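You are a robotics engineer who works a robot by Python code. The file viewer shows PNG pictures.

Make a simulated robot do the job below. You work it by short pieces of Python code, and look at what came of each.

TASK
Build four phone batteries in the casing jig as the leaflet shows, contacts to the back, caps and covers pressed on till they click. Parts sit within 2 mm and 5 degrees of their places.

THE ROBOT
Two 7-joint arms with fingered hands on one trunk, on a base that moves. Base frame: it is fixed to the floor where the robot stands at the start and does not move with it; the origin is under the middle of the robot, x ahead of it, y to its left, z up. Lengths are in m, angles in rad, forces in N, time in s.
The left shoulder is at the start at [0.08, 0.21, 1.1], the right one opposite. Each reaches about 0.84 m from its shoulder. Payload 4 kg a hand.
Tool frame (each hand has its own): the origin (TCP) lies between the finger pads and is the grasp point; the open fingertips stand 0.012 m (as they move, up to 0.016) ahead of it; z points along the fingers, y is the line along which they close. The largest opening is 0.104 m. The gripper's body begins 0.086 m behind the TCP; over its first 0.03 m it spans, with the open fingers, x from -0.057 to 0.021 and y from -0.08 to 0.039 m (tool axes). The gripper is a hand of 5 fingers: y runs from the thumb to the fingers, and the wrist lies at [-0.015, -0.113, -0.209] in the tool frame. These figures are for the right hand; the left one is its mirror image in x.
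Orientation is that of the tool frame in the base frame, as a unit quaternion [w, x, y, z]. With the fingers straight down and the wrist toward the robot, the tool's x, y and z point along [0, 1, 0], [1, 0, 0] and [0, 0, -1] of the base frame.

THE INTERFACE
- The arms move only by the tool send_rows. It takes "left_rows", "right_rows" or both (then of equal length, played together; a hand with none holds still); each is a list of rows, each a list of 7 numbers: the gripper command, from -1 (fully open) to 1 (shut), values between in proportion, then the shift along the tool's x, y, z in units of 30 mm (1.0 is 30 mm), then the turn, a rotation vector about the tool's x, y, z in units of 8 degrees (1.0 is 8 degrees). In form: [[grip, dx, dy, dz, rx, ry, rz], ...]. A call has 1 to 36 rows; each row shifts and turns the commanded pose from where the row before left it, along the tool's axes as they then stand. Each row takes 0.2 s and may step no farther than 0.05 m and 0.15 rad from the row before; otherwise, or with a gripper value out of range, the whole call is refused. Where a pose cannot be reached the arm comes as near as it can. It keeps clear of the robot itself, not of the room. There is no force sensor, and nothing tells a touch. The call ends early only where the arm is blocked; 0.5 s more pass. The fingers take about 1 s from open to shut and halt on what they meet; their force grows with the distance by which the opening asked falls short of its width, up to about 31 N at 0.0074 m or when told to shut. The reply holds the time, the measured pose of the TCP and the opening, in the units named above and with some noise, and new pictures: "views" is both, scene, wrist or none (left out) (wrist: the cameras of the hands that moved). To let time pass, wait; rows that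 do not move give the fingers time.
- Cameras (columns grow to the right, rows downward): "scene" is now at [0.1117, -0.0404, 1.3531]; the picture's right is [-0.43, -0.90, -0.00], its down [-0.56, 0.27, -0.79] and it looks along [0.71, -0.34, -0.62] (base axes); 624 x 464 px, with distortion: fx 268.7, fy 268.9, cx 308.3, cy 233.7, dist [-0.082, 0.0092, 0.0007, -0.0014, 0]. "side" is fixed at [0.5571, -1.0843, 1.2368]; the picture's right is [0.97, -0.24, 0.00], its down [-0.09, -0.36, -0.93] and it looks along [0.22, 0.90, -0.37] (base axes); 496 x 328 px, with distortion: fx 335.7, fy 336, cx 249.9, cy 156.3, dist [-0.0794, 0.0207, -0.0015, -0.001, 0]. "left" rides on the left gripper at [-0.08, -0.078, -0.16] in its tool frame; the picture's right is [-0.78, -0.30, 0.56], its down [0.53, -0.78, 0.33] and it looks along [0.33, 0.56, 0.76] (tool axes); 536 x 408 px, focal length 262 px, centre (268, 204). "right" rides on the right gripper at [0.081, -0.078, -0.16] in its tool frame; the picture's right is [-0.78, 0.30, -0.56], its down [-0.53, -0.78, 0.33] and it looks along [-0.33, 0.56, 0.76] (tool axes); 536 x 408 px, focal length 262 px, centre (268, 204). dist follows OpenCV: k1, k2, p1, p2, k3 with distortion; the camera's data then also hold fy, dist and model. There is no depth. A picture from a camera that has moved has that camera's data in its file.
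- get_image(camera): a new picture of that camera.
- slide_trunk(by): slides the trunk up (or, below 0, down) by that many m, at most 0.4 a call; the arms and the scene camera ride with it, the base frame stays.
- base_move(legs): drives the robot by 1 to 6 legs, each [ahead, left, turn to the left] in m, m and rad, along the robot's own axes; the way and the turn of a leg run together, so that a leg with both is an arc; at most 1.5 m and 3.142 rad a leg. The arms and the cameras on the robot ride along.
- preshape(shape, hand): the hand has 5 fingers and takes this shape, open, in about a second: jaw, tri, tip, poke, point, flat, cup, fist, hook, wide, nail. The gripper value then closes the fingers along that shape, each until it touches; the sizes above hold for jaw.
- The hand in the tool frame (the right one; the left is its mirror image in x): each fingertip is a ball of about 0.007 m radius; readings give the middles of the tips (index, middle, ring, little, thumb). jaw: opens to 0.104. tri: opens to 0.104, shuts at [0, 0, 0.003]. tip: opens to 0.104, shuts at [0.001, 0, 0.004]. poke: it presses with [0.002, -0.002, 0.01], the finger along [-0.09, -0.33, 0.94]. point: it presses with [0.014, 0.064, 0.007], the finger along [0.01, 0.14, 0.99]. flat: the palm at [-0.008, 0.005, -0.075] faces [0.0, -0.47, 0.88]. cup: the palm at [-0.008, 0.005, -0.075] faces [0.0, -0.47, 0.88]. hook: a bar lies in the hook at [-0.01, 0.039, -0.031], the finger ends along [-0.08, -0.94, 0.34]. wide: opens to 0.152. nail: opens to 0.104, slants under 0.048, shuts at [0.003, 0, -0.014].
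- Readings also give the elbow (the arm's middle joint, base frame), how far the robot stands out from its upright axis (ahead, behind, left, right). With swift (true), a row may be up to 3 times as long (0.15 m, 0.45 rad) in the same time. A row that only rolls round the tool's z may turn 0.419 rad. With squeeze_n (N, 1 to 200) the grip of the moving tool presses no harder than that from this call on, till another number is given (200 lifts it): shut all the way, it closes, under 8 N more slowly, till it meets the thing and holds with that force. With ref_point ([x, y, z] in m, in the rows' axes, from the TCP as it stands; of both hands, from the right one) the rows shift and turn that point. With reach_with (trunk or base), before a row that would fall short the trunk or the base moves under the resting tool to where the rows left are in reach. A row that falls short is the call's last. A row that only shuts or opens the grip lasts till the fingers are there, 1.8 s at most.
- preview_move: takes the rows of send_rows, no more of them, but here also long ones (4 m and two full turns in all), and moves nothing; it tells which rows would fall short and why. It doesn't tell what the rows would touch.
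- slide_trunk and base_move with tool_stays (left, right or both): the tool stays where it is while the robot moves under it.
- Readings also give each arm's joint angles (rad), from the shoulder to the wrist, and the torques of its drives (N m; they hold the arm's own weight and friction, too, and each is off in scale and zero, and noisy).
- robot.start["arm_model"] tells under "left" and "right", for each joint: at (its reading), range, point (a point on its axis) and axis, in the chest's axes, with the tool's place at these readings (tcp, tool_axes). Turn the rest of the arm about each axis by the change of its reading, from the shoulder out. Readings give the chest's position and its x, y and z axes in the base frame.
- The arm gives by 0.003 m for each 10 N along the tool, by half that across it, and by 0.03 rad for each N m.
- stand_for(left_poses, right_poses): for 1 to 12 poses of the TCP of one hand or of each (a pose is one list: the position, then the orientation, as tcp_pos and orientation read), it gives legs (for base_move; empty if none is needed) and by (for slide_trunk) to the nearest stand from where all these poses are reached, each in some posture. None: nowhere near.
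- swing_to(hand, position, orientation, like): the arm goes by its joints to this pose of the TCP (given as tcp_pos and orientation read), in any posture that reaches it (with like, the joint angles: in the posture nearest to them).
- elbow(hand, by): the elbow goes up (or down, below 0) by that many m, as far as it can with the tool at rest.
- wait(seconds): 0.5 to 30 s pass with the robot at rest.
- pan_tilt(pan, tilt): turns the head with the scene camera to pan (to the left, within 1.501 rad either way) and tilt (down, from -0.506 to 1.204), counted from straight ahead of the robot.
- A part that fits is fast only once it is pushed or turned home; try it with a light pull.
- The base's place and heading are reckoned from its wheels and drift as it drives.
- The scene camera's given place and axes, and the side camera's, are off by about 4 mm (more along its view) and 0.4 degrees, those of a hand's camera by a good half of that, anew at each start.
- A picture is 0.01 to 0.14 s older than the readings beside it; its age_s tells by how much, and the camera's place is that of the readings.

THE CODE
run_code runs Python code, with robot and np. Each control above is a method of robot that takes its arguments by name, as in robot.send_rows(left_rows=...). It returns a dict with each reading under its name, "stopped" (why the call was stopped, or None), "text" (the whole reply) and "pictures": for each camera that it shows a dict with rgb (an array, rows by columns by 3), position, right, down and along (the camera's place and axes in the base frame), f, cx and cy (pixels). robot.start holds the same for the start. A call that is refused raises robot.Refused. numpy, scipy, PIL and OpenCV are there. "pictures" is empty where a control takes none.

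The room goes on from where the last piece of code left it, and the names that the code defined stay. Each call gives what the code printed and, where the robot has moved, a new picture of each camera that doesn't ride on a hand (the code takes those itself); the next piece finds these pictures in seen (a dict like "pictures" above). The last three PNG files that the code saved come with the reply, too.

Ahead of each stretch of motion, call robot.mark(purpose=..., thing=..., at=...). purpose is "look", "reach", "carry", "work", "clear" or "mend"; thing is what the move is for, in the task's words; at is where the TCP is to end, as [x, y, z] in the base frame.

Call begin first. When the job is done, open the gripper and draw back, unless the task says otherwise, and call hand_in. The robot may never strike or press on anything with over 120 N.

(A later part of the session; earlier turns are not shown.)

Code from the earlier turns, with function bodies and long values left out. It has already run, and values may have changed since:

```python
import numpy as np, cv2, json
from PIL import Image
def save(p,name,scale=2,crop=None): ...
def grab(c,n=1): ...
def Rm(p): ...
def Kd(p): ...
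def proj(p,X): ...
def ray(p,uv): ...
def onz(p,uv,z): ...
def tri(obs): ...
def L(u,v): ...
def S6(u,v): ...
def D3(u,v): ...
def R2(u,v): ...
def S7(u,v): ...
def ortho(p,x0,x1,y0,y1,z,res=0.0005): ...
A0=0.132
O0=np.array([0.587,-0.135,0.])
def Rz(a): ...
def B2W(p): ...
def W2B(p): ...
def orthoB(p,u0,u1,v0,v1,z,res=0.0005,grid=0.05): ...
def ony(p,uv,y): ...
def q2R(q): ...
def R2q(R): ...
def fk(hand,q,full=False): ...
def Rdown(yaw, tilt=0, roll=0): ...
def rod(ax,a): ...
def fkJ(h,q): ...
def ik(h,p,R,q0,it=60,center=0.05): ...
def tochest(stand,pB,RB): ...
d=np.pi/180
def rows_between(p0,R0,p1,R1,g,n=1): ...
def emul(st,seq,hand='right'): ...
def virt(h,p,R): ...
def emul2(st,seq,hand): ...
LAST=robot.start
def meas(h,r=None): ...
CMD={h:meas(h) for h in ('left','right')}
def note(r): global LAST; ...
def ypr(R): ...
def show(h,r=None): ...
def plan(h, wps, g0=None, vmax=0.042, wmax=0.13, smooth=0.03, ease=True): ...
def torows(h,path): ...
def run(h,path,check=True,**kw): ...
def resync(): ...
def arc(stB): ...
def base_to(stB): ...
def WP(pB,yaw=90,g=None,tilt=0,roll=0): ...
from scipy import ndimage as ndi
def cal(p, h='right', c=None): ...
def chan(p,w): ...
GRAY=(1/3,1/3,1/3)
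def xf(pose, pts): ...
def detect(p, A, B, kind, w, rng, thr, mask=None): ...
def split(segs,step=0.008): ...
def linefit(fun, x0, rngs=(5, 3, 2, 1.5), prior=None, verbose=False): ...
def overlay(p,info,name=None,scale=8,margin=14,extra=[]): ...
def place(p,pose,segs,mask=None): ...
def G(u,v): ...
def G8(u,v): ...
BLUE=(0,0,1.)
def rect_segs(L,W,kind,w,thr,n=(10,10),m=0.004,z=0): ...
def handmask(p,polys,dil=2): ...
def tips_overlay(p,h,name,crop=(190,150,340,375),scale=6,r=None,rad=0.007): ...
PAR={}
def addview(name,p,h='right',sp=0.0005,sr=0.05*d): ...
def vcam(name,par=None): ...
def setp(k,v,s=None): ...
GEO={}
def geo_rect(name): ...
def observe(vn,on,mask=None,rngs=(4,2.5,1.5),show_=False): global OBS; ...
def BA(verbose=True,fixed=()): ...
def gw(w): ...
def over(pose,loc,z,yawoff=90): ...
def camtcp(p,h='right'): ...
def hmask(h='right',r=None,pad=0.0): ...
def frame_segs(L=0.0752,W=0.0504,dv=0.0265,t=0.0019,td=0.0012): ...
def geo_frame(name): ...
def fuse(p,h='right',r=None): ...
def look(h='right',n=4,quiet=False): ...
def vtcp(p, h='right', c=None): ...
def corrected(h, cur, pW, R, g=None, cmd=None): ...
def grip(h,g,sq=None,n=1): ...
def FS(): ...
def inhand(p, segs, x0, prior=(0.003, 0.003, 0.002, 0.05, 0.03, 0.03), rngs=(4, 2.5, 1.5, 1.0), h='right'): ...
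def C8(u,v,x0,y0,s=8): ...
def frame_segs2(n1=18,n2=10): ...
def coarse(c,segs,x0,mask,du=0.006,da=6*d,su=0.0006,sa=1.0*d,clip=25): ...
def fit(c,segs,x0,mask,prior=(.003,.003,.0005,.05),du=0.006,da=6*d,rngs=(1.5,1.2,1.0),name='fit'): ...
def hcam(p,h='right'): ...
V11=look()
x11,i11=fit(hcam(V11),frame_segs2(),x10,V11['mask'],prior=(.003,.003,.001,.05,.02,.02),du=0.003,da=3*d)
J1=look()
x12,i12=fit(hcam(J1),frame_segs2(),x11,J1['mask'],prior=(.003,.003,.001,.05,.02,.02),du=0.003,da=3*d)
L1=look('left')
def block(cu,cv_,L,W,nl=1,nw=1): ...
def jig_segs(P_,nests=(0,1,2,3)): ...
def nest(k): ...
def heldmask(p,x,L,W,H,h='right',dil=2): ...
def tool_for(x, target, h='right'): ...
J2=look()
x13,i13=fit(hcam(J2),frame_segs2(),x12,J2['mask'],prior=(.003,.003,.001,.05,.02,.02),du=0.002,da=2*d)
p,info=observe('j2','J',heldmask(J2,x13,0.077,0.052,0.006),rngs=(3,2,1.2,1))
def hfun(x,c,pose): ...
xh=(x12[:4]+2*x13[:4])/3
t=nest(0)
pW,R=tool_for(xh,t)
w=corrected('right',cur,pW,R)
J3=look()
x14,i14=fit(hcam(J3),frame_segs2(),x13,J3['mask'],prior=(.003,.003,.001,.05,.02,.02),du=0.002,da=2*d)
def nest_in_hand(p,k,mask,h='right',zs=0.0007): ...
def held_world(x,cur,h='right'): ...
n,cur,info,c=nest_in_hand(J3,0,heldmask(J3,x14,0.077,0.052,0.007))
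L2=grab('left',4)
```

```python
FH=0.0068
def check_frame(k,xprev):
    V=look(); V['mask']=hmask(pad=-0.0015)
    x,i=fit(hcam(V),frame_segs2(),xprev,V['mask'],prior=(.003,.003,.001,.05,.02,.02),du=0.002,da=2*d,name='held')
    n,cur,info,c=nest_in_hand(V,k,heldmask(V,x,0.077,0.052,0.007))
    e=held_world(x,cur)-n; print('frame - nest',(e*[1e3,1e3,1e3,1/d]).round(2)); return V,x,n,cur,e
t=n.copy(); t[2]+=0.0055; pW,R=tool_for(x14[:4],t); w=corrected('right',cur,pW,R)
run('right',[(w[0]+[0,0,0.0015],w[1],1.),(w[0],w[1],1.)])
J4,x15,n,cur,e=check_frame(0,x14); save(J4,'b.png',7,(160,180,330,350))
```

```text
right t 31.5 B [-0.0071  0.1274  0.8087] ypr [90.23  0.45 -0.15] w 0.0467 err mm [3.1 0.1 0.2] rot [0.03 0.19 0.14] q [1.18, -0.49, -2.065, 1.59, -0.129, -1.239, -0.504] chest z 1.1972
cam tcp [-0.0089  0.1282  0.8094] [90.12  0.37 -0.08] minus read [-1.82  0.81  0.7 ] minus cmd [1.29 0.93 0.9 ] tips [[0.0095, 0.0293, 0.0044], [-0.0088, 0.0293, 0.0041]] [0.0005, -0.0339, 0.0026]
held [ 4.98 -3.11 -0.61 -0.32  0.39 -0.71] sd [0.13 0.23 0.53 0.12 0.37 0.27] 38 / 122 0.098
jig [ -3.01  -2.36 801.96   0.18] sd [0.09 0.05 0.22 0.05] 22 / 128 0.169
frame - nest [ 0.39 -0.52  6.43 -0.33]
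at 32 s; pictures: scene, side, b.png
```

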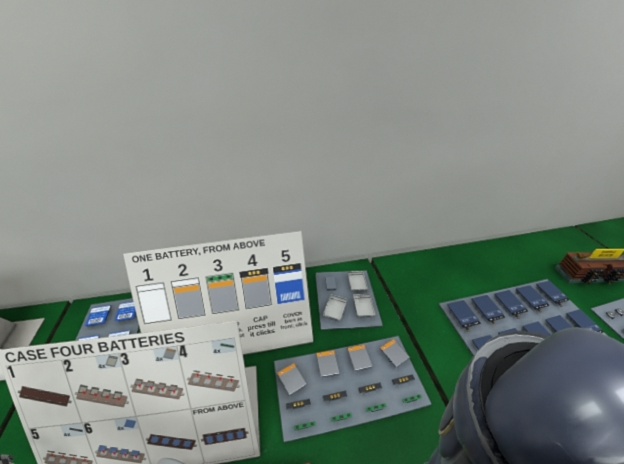

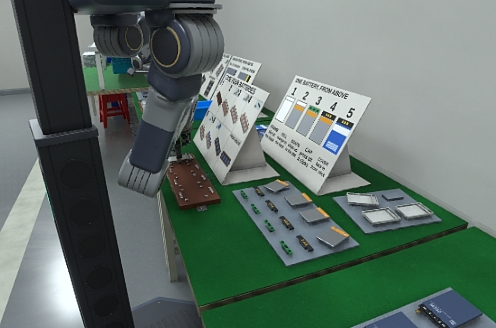

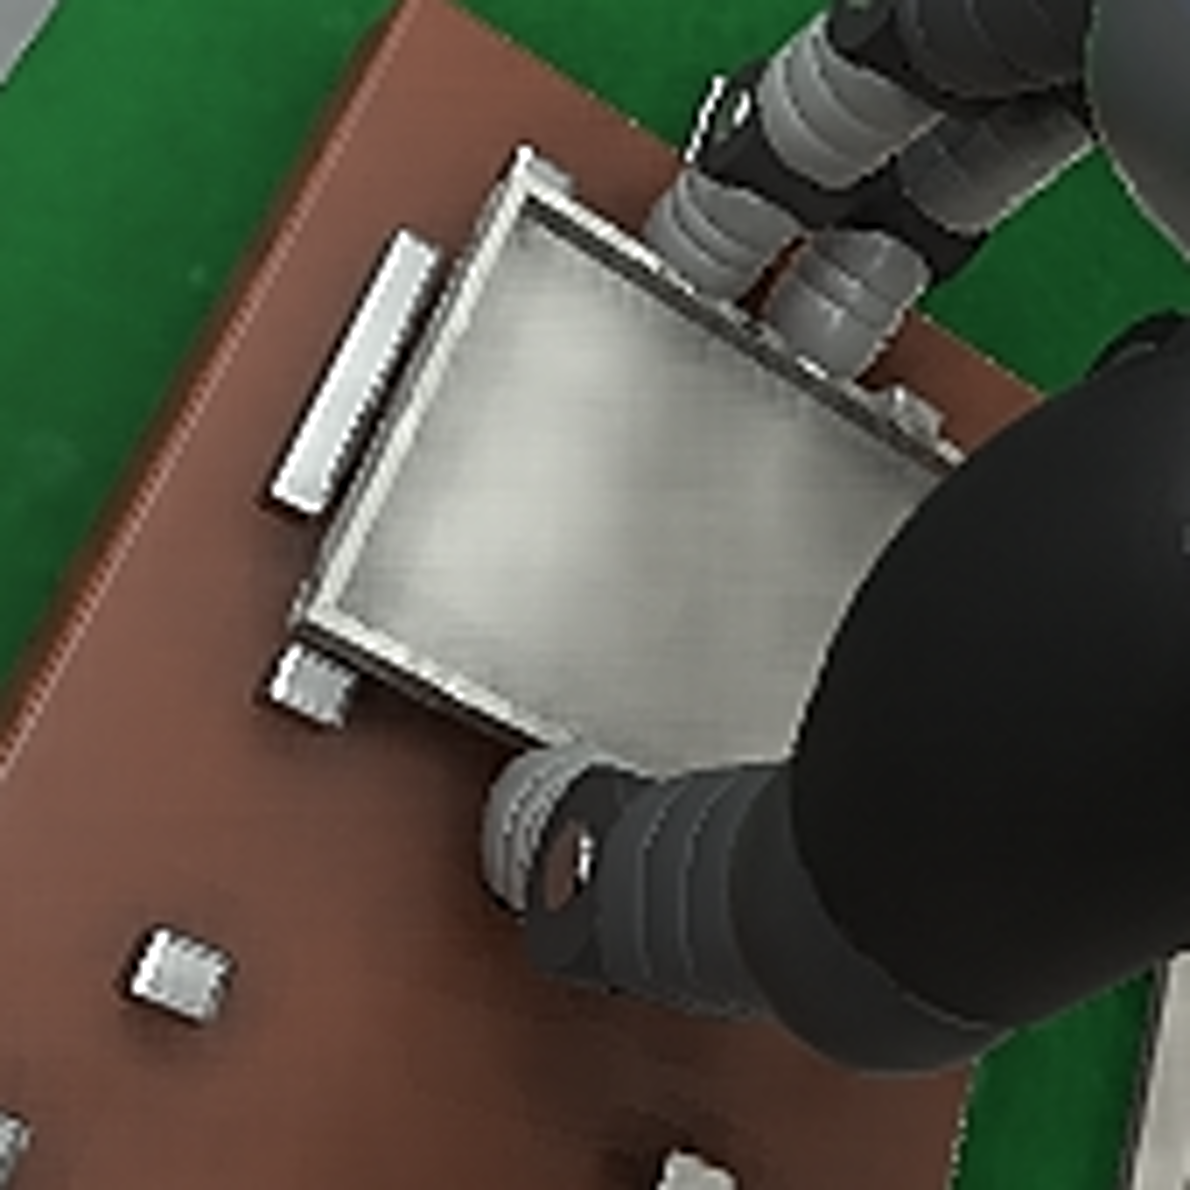

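```python
robot.mark(purpose='clear',thing='frame 1',at=B2W([-0.008,0.127,0.84]).tolist())
grip('right',gw(0.060))
def seated(k,V=None,name='a.png',six=True):
    V=V or look(); c=cal(V); n0=nest(k); mk=ndi.binary_erosion(V['mask'],iterations=1)
    x,i=fit(c,frame_segs2(),np.r_[n0[:2],n0[2]+0.0028,n0[3]],mk,prior=(.003,.003,.002,.05),du=0.004,da=3*d,name='frame')
    if six: x,i=fit(c,frame_segs2(),np.r_[x,0,0],mk,prior=(.003,.003,.002,.05,.05,.05),du=0,name='frame6')
    pts=xf(x,[[a*.0385,b*.026,z] for a in(1,-1) for b in(1,-1) for z in(0,-.007)]); m=np.zeros((408,536),np.uint8); cv2.fillConvexPoly(m,cv2.convexHull(np.round(proj(c,pts)).astype(np.int32)),1)
    n,cur,info,c=nest_in_hand(V,k,(ndi.binary_dilation(m>0,iterations=1))|V['mask'])
    print('frame - nest',((x[:4]-n)*[1e3,1e3,1e3,1/d]).round(2))
    if name: overlay(V,i,name,scale=7,margin=22)
    return V,x,n
J5,x,n=seated(0)
L2=grab('left',4); save(L2,'c.png',8,(370,90,520,215))
```

```text
right t 32.8 B [-0.0072  0.1277  0.8088] ypr [90.23  0.45 -0.15] w 0.0613 err mm [3.  0.3 0.3] rot [0.03 0.19 0.14] q [1.182, -0.49, -2.065, 1.59, -0.129, -1.239, -0.504] chest z 1.1972
cam tcp [-0.009   0.1285  0.8095] [90.12  0.36 -0.09] minus read [-1.79  0.82  0.72] minus cmd [1.25 1.16 1.02] tips [[0.0095, 0.0373, 0.0039], [-0.0095, 0.0369, 0.004]] [0.0002, -0.038, 0.0026]
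frame [ -3.74 125.09 803.63   0.16] sd [0.03 0.06 0.11 0.05] 59 / 122 0.083
frame6 [ -3.71 125.12 803.54   0.16   0.06  -0.04] sd [0.2  0.39 0.93 0.18 0.64 0.34] 59 / 122 0.087
jig [ -3.06  -2.47 802.14   0.17] sd [0.05 0.03 0.13 0.03] 21 / 128 0.113
frame - nest [-0.27 -0.04  1.4  -0.01]
at 33 s; pictures: scene, side, a.png, c.png
```

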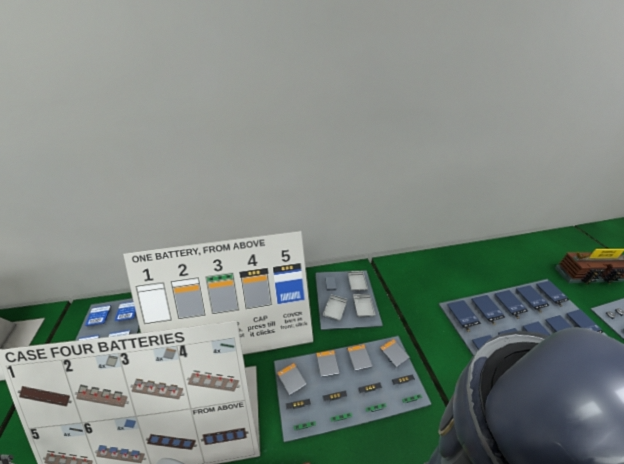

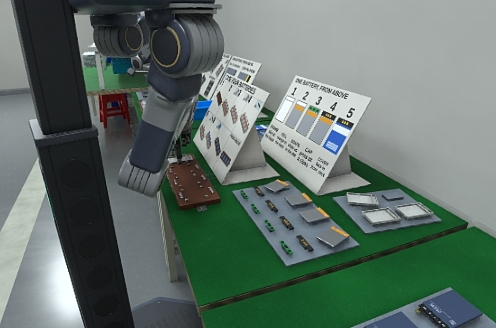

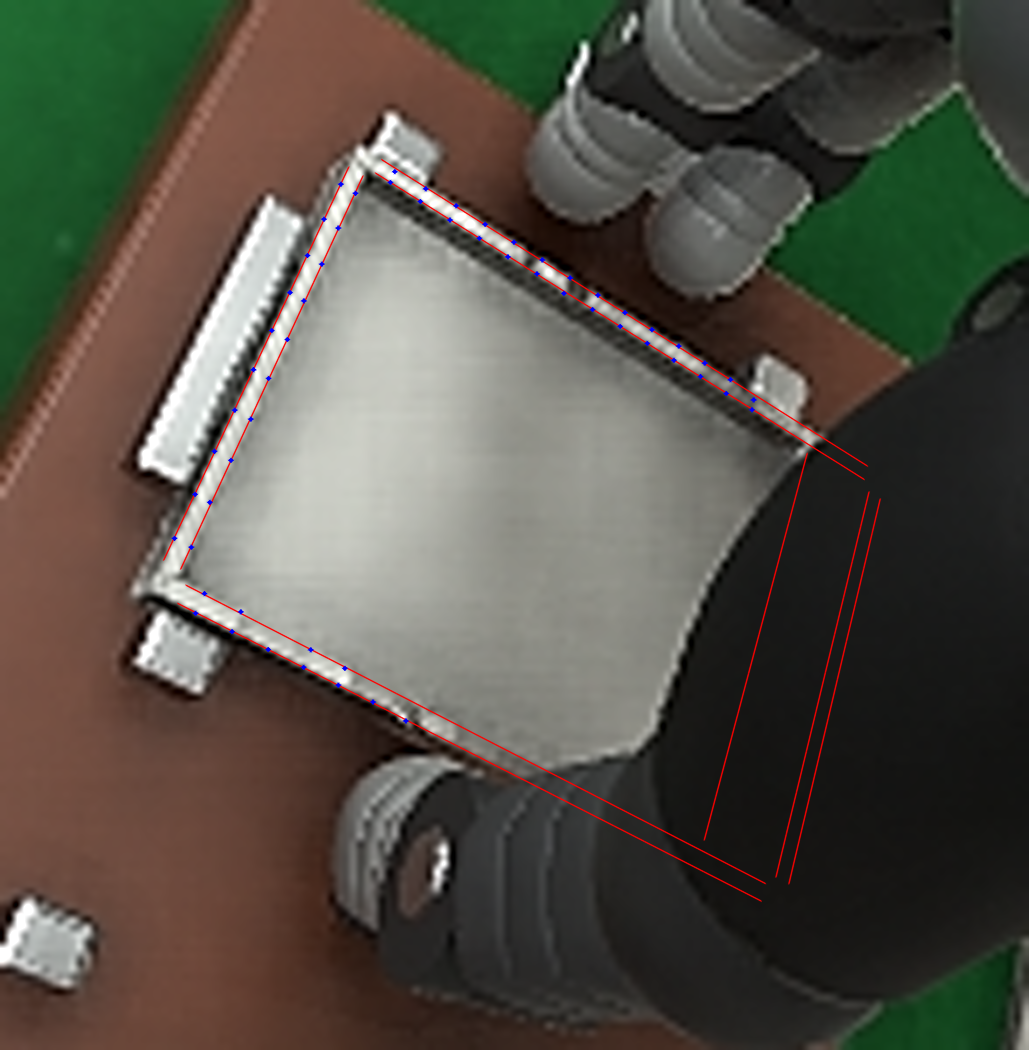

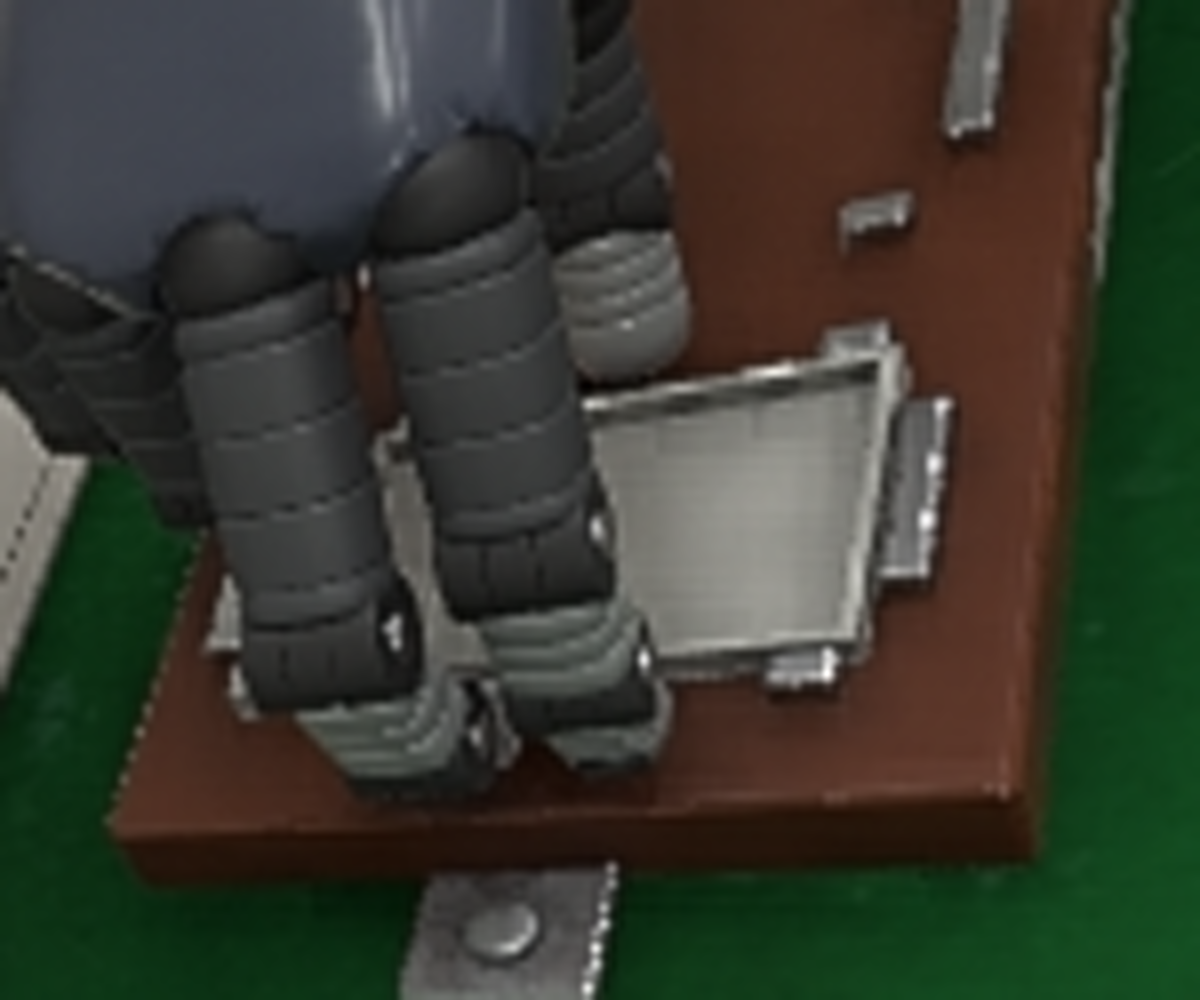

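```python
DONE={'F',}; SEAT={}
SEAT['F',0]=x[:4]-n
def upW(h,dz): p,R=CMD[h]; return (p+[0,0,dz],R)
def to_frame(f,via):
    pose=GEO[f](PAR)[0]; pB,yw=over(pose,(-0.005,0.001),0.826)
    robot.mark(purpose='reach',thing='frame '+f[1],at=B2W([pB[0],pB[1],0.802]).tolist())
    run('right',plan('right',[upW('right',0.03)]+via+[WP(pB+[0,0,0.02],yw,gw(0.063)),WP(pB,yw)],smooth=0.02))
    V=look(); c=cal(V); x,info=fit(c,FS(),pose,V['mask'],prior=(.003,.003,.001,.05),du=0.004,da=2*d,name=f); overlay(V,info,'a.png',scale=5,margin=30)
    return V,x,vtcp(c)
V,pose,cur=to_frame('F2',[WP([-0.008,-0.07,0.85],90),WP([0.09,-0.21,0.855],90),WP([0.32,-0.36,0.85],85)])
```

```text
right t 38.4 B [ 0.4814 -0.4181  0.8263] ypr [81.75 -0.11 -0.  ] w 0.0642 err mm [1.5 0.3 0.3] rot [-0.02 -0.11  0.22] q [0.845, 1.304, -1.667, 0.424, 2.211, -1.344, -1.747] chest z 1.1959
cam tcp [ 0.4812 -0.4188  0.8255] [81.68 -0.05  0.03] minus read [-0.13 -0.66 -0.78] minus cmd [ 1.39 -0.37 -0.48] tips [[0.0094, 0.0388, 0.004], [-0.0078, 0.0387, 0.004]] [-0.0001, -0.0391, 0.0031]
F2 [ 484.5  -420.21  802.16   -8.47] sd [0.06 0.08 0.17 0.07] 31 / 57 0.057
at 38 s; pictures: scene, side, a.png
```

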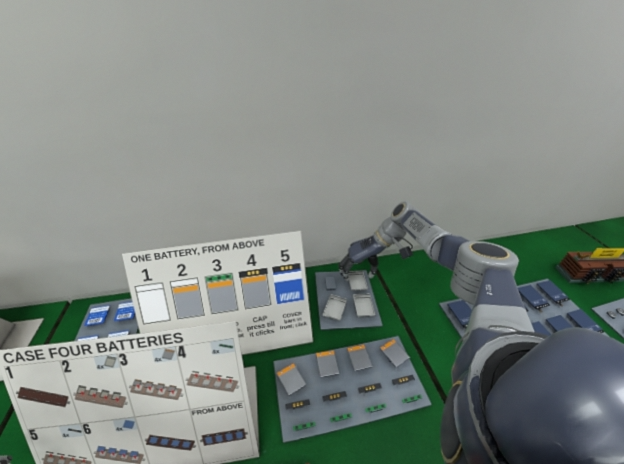

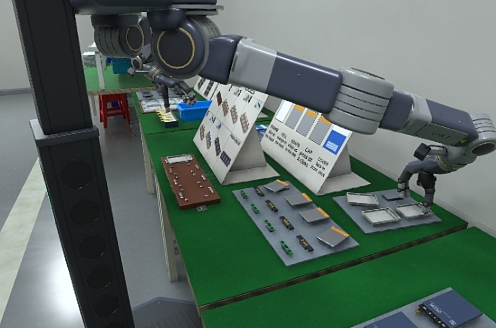

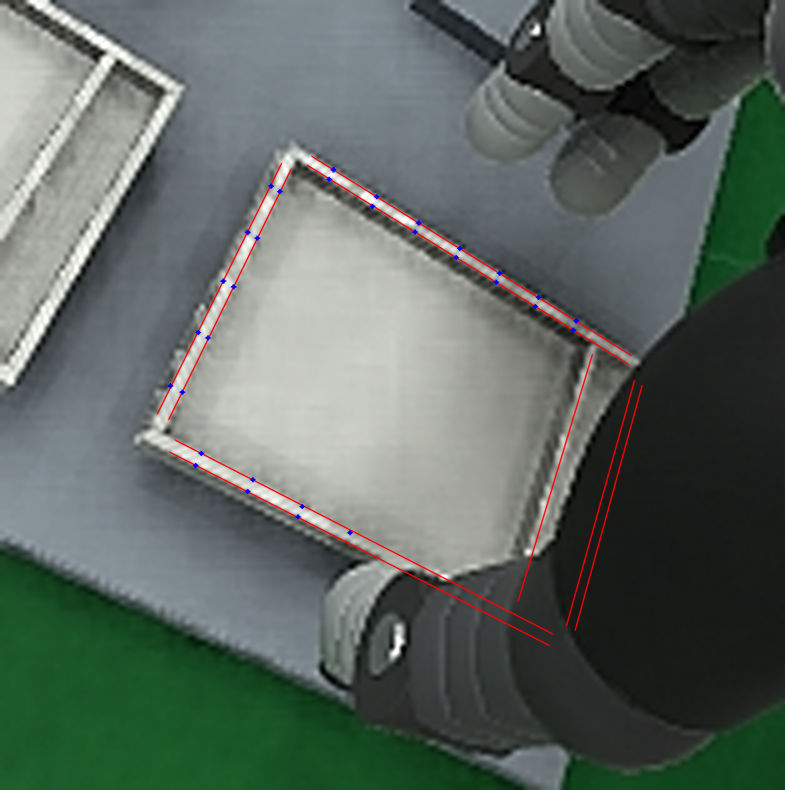

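```python
def grasp_frame(pose,cur):
    pB,yw=over(pose,(-0.005,0.0012),pose[2]+0.0005); w=WP(pB,yw)
    run('right',plan('right',[corrected('right',cur,w[0],w[1],gw(0.061))],vmax=0.013))
    V=look(); x,i=fit(hcam(V),frame_segs2(),[0.005,-0.001,-0.0005,0],V['mask'],prior=(.003,.003,.002,.05),du=0.003,da=3*d,name='open')
    assert -0.0021<x[2]<0.0012 and abs(x[1]+0.001)<0.003, 'height off'
    grip('right',1,5)
    V=look(); V['mask']=hmask(pad=-0.0015)
    x,i=fit(hcam(V),frame_segs2(),np.r_[x,0,0],V['mask'],prior=(.003,.003,.001,.05,.02,.02),du=0.003,da=3*d,name='held'); return x
def carry_frame(k,x,via):
    xh=np.array(x[:4]); xh[1]-=0.0007
    t=nest(k); t[2]+=0.0115; pW,R=tool_for(xh,t); pW=pW-B2W([0.0015,0,0])+O0
    robot.mark(purpose='carry',thing='frame to nest %d'%(k+1),at=(pW-[0,0,0.006]).tolist())
    run('right',plan('right',[upW('right',0.035)]+via+[(pW+[0,0,0.028],R),(pW,R)],smooth=0.018))
    return check_frame(k,x)
x=grasp_frame(pose,cur)
V,x,n,cur,e=carry_frame(1,x,[WP([0.32,-0.37,0.85],88),WP([0.09,-0.20,0.855],90),WP([-0.008,-0.07,0.85],90)])
save(V,'b.png',6,(150,130,340,370))
```

```text
right t 39.4 B [ 0.4811 -0.4189  0.803 ] ypr [81.75 -0.11 -0.  ] w 0.0626 err mm [ 2.8 -0.6  0.2] rot [-0.05 -0.18  0.4 ] q [0.808, 1.262, -1.649, 0.349, 2.201, -1.34, -1.798] chest z 1.1959
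cam tcp [ 0.4802 -0.4187  0.8023] [81.69 -0.04  0.12] minus read [-0.89  0.14 -0.71] minus cmd [ 1.89 -0.46 -0.46] tips [[0.0094, 0.0379, 0.0042], [-0.008, 0.0379, 0.0042]] [-0.0004, -0.0376, 0.0032]
open [ 4.4  -1.43 -1.33 -0.06] sd [0.03 0.06 0.1  0.05] 60 / 122 0.078
right t 40.5 B [ 0.481  -0.4191  0.8031] ypr [81.75 -0.11 -0.  ] w 0.0483 err mm [ 2.7 -0.8  0.3] rot [-0.05 -0.18  0.4 ] q [0.81, 1.262, -1.649, 0.351, 2.203, -1.34, -1.798] chest z 1.1959
cam tcp [ 0.4802 -0.4189  0.8024] [81.67 -0.04  0.13] minus read [-0.85  0.17 -0.72] minus cmd [ 1.9  -0.63 -0.38] tips [[0.0095, 0.0316, 0.0044], [-0.008, 0.0309, 0.0043]] [-0.0002, -0.0324, 0.0031]
held [ 4.49 -2.42 -0.97 -0.04  0.07  0.99] sd [0.13 0.24 0.55 0.12 0.37 0.24] 42 / 122 0.055
right t 45.1 B [-0.0081  0.0426  0.8114] ypr [90.12  0.12  0.11] w 0.0003 err mm [ 1.5  0.4 -3. ] rot [-0.11  0.12  0.05] q [0.759, -0.162, -1.787, 1.887, 0.042, -1.306, -0.333] chest z 1.1984
cam tcp [-0.009   0.0434  0.811 ] [90.14  0.07  0.16] minus read [-0.94  0.75 -0.42] minus cmd [ 0.53  1.12 -3.4 ] tips [[0.0086, 0.0024, 0.0036], [-0.0092, 0.0012, 0.0037]] [0.0005, -0.0069, 0.0032]
held [ 3.26 -3.38 -0.96  0.99  0.28  1.08] sd [2.28 3.96 2.54 6.28 2.98 2.94] 4 / 122 0.387
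jig [ -4.53  -3.52 801.38   0.2 ] sd [0.04 0.03 0.09 0.02] 40 / 128 0.123
frame - nest [-0.58  0.6   8.85  0.93]
at 45 s; pictures: scene, side, b.png
```

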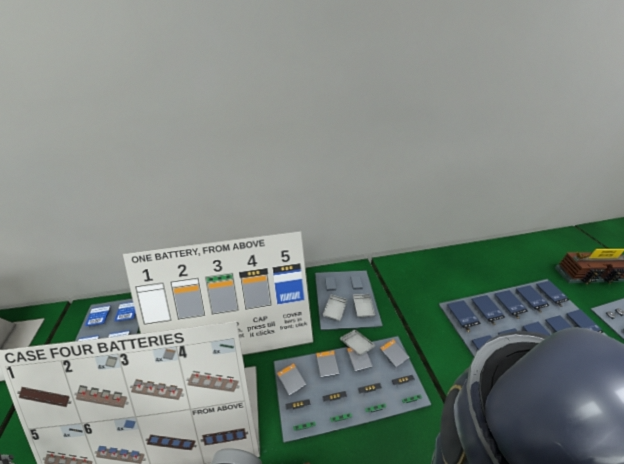

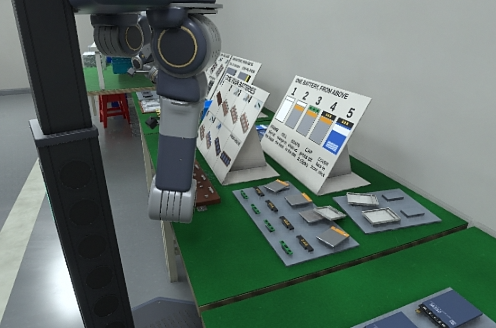

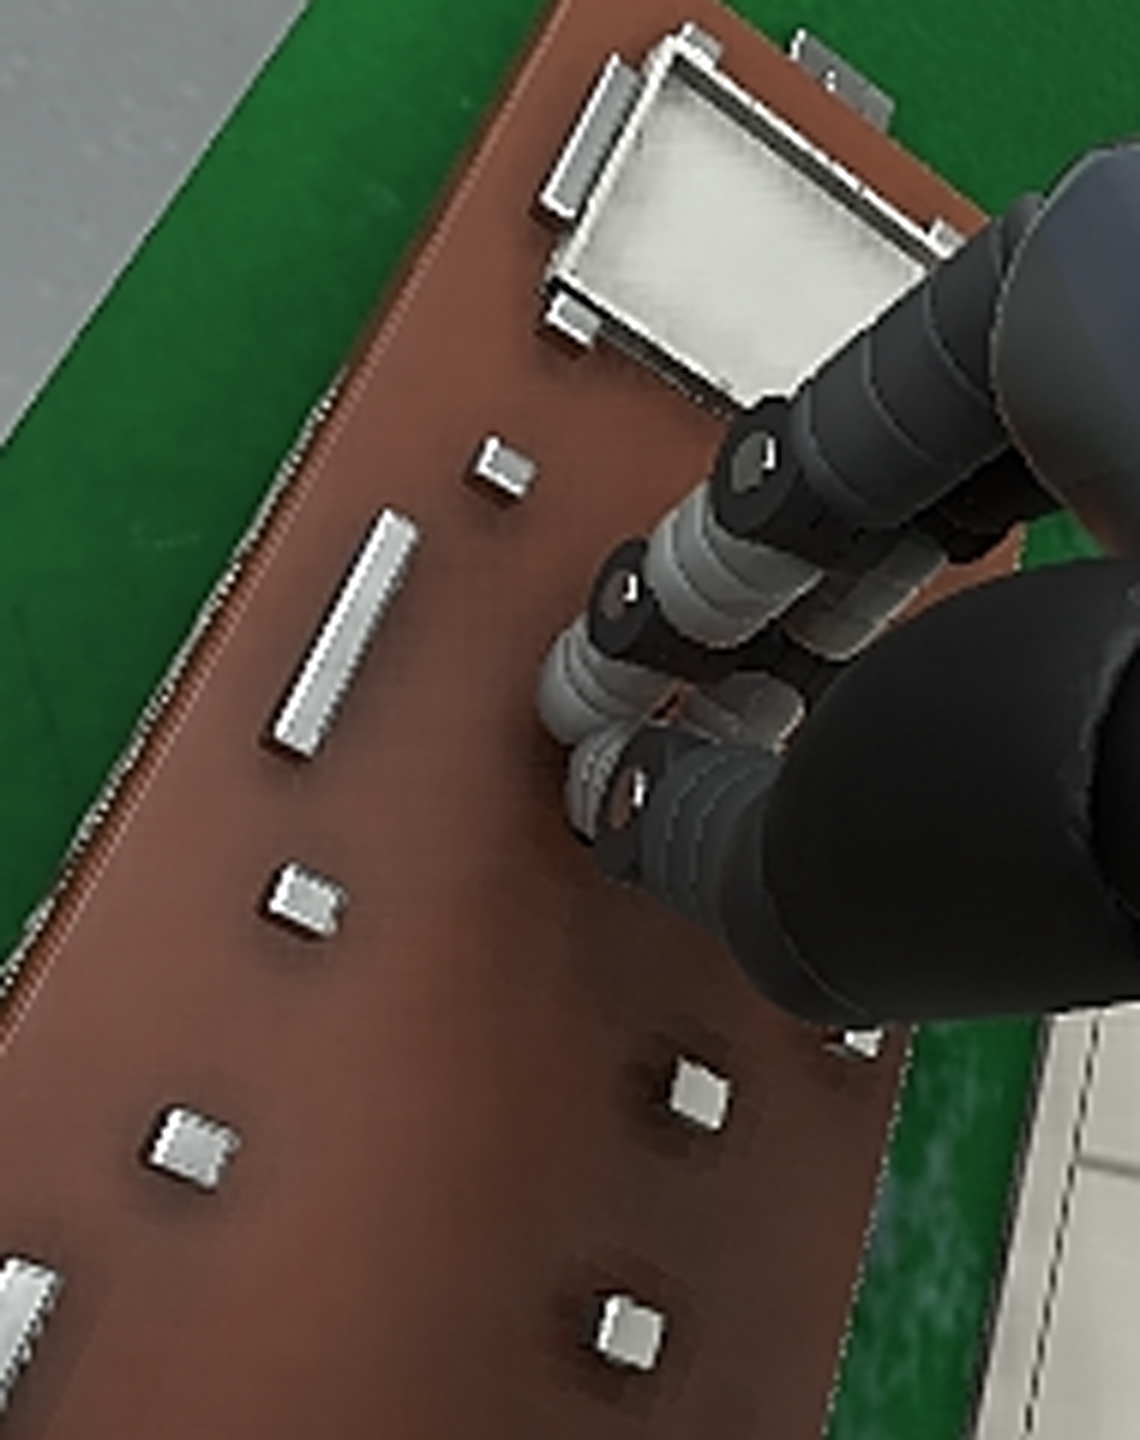

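```python
robot.mark(purpose='mend',thing='check fingertip height on the jig plate after the dropped frame',at=B2W([-0.008,0.043,0.807]).tolist())
def jig_in_hand(V,mask=None):
    c=hcam(V); t,R=camtcp(V); J=np.array(GEO['J'](PAR)[0]); a=ypr(R)[0]*d-np.pi/2
    x0=np.r_[Rz(-a)@(J[:3]-W2B(t)),J[3]-a]
    x,info=fit(c,jig_segs(PAR),x0,V['mask'] if mask is None else mask,prior=(.003,.003,.003,.02),du=0.003,da=1*d,name='jig in hand'); return x
V=look(); xa=jig_in_hand(V); print(LAST['right_joint torques'])
xf1,i=fit(hcam(V),frame_segs2(),np.r_[xa[:3]+[0,0.1275,0.0015],xa[3]],V['mask'],prior=(.003,.003,.003,.02),du=0.003,da=1*d,name='frame1 in hand')
p,R=CMD['right']; run('right',[(p-[0,0,0.003],R,1.),(p-[0,0,0.006],R,1.)])
V=look(); xb=jig_in_hand(V); print(LAST['right_joint torques'])
save(V,'b.png',8,(200,200,320,320))
L2=grab('left',4); save(L2,'c.png',10,(390,60,510,160))
sd=grab('side',8); save(sd,'a.png',12,(280,180,370,250))
```

```text
cam tcp [-0.009   0.0434  0.811 ] [90.14  0.07  0.16] minus read [-0.94  0.75 -0.42] minus cmd [ 0.53  1.12 -3.4 ] tips [[0.0086, 0.0024, 0.0036], [-0.0092, 0.0012, 0.0037]] [0.0005, -0.0069, 0.0032]
jig in hand [  3.82 -46.54  -9.72   0.03] sd [0.04 0.04 0.1  0.02] 47 / 128 0.139
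[-0.8, -3.08, -1.96, 5.76, 0.15, 0.96, 0.01]
frame1 in hand [ 3.39 80.06 -7.49 -0.09] sd [0.11 0.37 0.37 0.19] 50 / 122 0.183
right t 46.0 B [-0.0089  0.0436  0.8078] ypr [90.12  0.    0.  ] w 0.0003 err mm [ 0.6  1.3 -0.6] rot [0.   0.   0.05] q [0.73, -0.134, -1.777, 1.881, 0.054, -1.288, -0.307] chest z 1.1983
cam tcp [-0.0084  0.0424  0.8076] [90.    0.06 -0.01] minus read [ 0.51 -1.15 -0.17] minus cmd [ 1.09  0.15 -0.75] tips [[0.0086, 0.0024, 0.0036], [-0.0092, 0.0012, 0.0037]] [0.0005, -0.0069, 0.0032]
jig in hand [  5.21 -46.26  -6.19   0.12] sd [0.05 0.05 0.12 0.03] 46 / 128 0.163
[0.16, -3.53, -1.54, 5.39, 0.2, 0.96, -0.07]
at 46 s; pictures: scene, side, b.png, c.png, a.png
```

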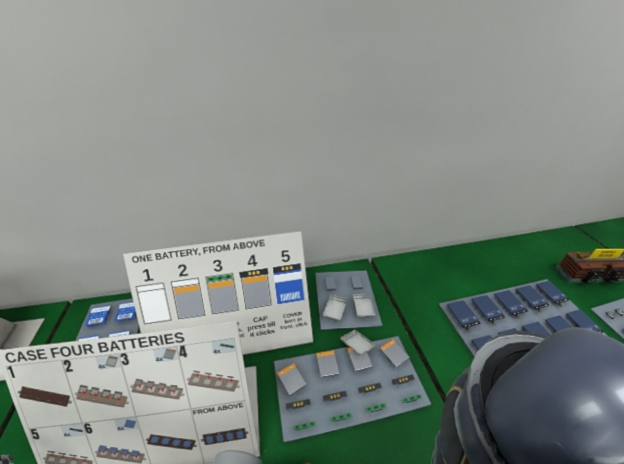

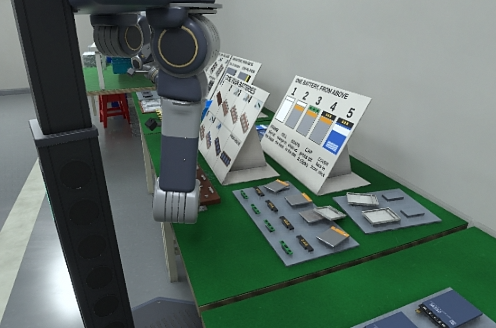

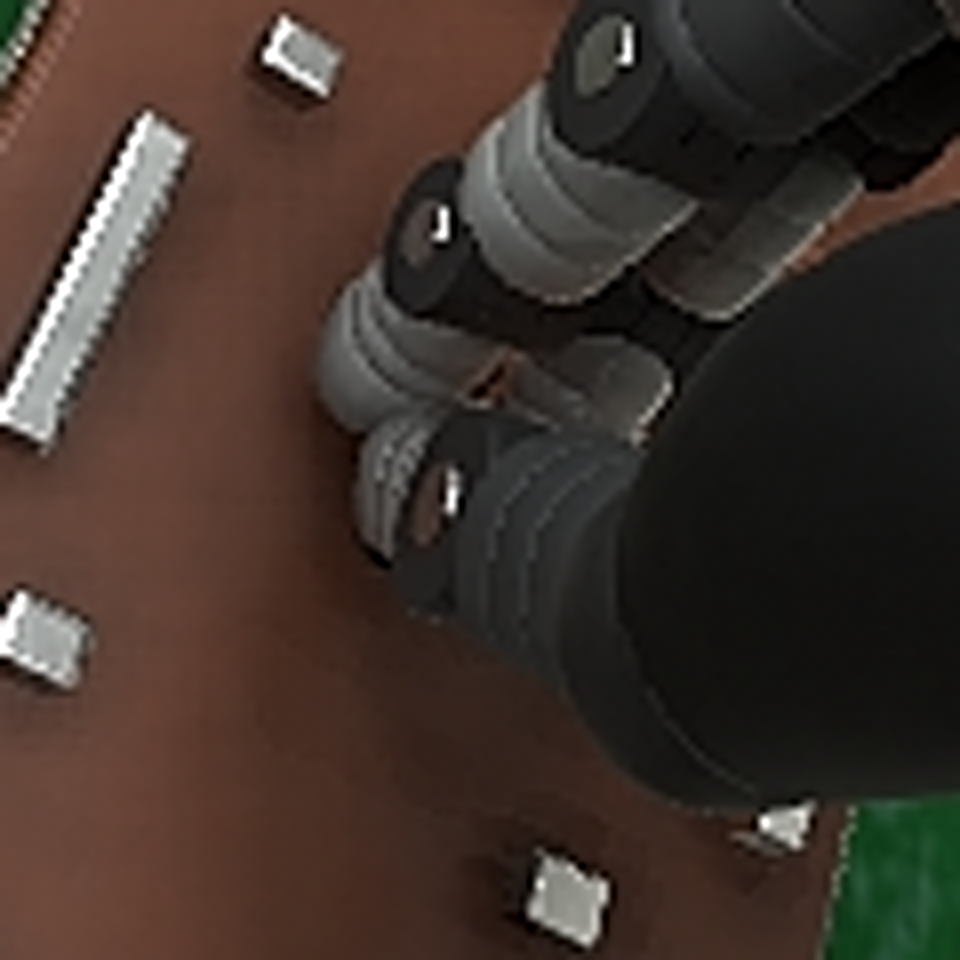

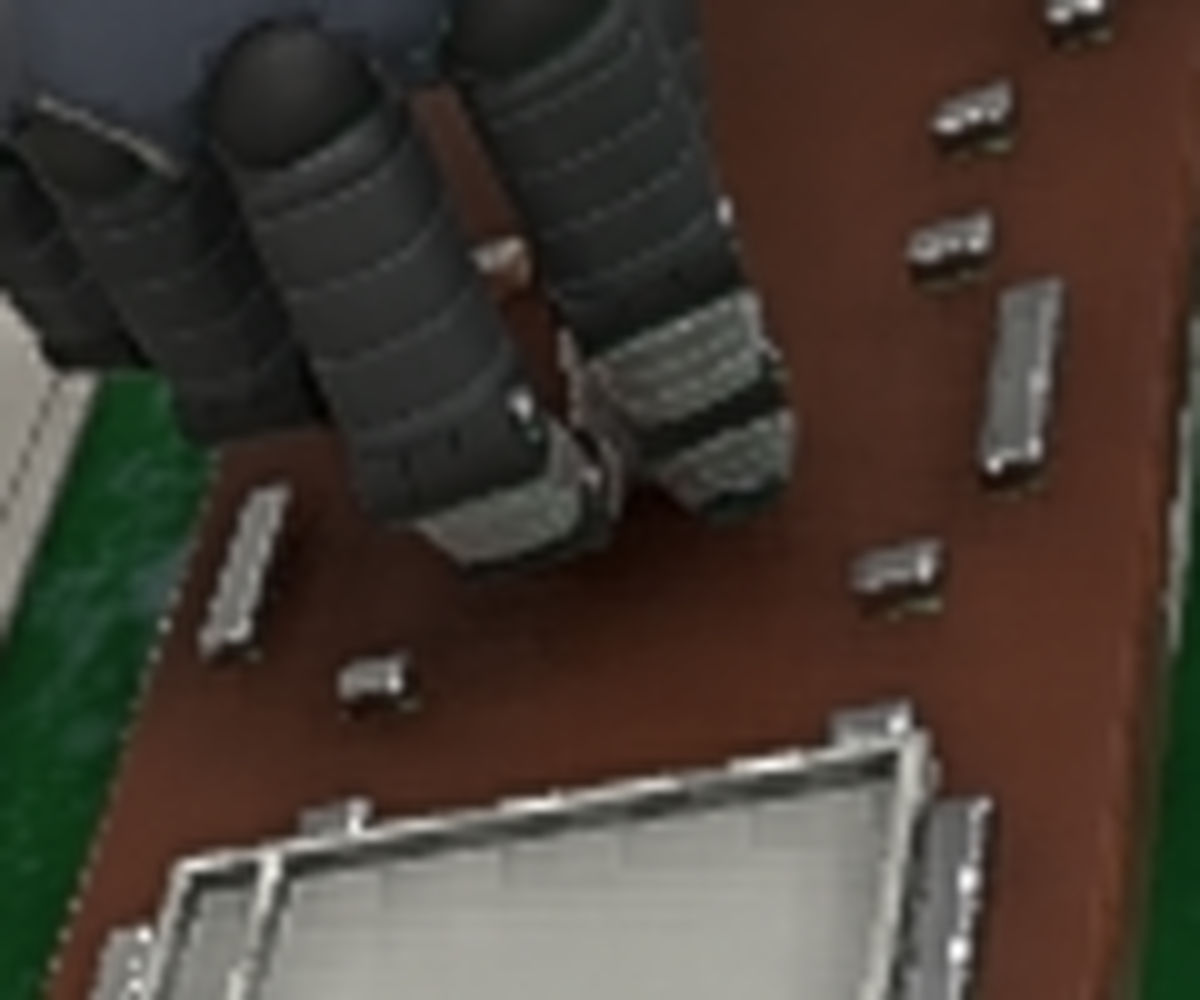

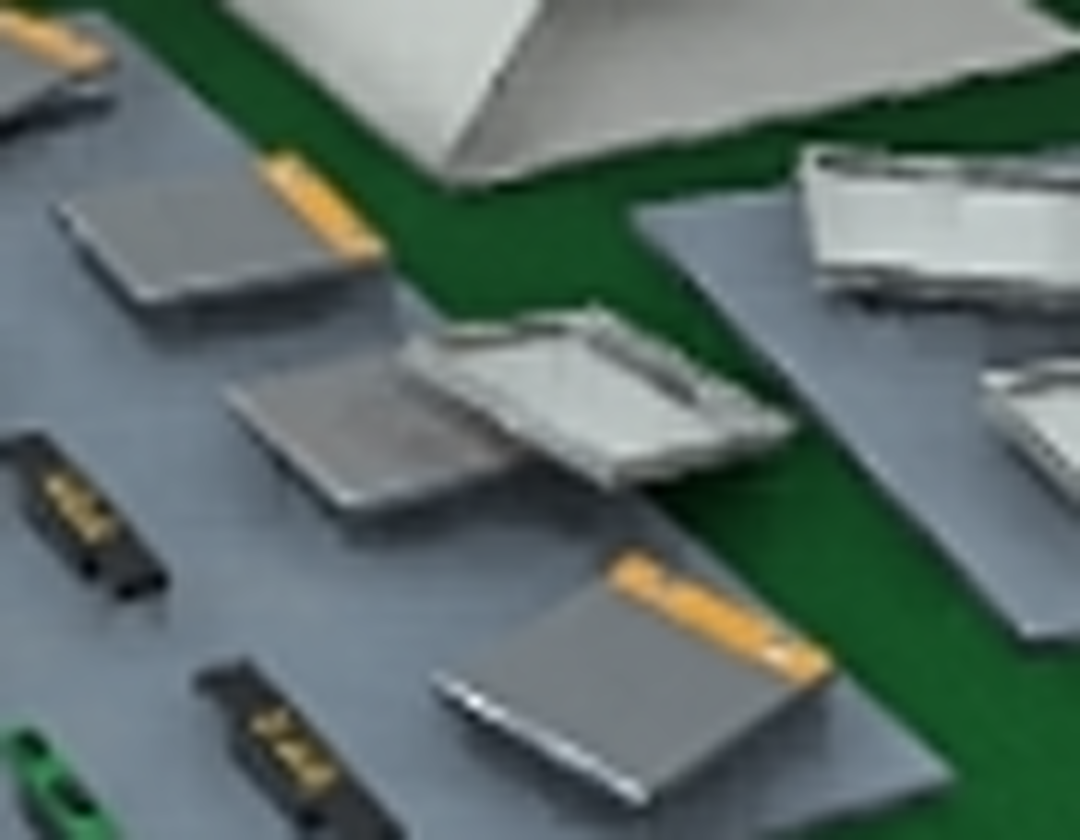

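```python
p,R=CMD['right']; run('right',[(p-[0,0,0.003],R,1.)])
V=look(); xc=jig_in_hand(V); print(LAST['right_joint torques'])
```

```text
right t 46.5 B [-0.0089  0.044   0.8075] ypr [90.   -0.02 -0.23] w 0.0003 err mm [0.6 1.7 2.1] rot [ 0.23 -0.01 -0.07] q [0.726, -0.131, -1.775, 1.88, 0.056, -1.279, -0.304] chest z 1.198
cam tcp [-0.01    0.0446  0.8073] [90.02  0.1  -0.26] minus read [-1.08  0.67 -0.18] minus cmd [-0.44  2.37  1.94] tips [[0.0088, 0.002, 0.0044], [-0.0092, 0.0012, 0.0037]] [0.0005, -0.0069, 0.0032]
jig in hand [  5.23 -46.67  -5.98   0.2 ] sd [0.04 0.04 0.09 0.02] 46 / 128 0.142
[-0.06, -2.82, -1.62, 2.95, -0.11, 0.18, -0.15]
at 46 s; pictures: scene, side
```

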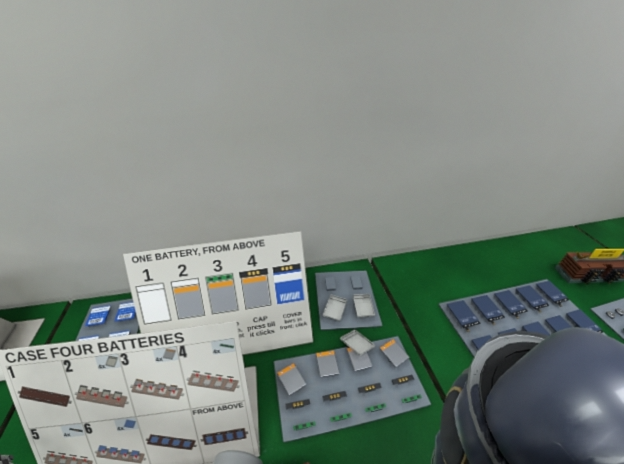

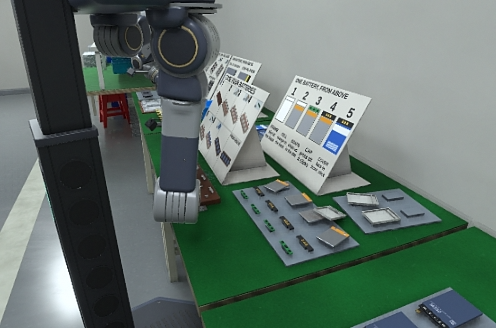

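```python
sc=grab('scene',6)
Image.fromarray(np.hstack([orthoB(sc,0.16,0.36,-0.48,-0.22,0.80,0.0004,0.02),orthoB(sd,0.16,0.36,-0.48,-0.22,0.80,0.0004,0.02)])).save('a.png')
robot.mark(purpose='mend',thing='fallen frame 2',at=B2W([0.28,-0.35,0.87]).tolist())
p,R=CMD['right']
run('right',plan('right',[(p+[0,0,0.04],R),WP([-0.008,-0.07,0.855],90,gw(0.03)),WP([0.09,-0.20,0.865],90),WP([0.29,-0.345,0.87],95,gw(0.07))],smooth=0.02))
K1=look(); save(K1,'b.png',2.5); save(K1,'c.png',7,(130,170,330,360))
```

```text
right t 50.2 B [ 0.2909 -0.3448  0.8685] ypr [94.84  0.43 -0.28] w 0.068 err mm [ 0.9  0.2 -1.5] rot [ 0.24  0.45 -0.16] q [1.375, 1.44, -1.881, 1.569, 2.115, -1.082, -1.436] chest z 1.1999
cam tcp [ 0.2923 -0.3442  0.8698] [94.8   0.28 -0.23] minus read [1.41 0.6  1.32] minus cmd [ 2.26  0.82 -0.18] tips [[0.0094, 0.0422, 0.004], [-0.0096, 0.0423, 0.0039]] [-0.0012, -0.043, 0.0036]
at 50 s; pictures: scene, side, a.png, b.png, c.png
```

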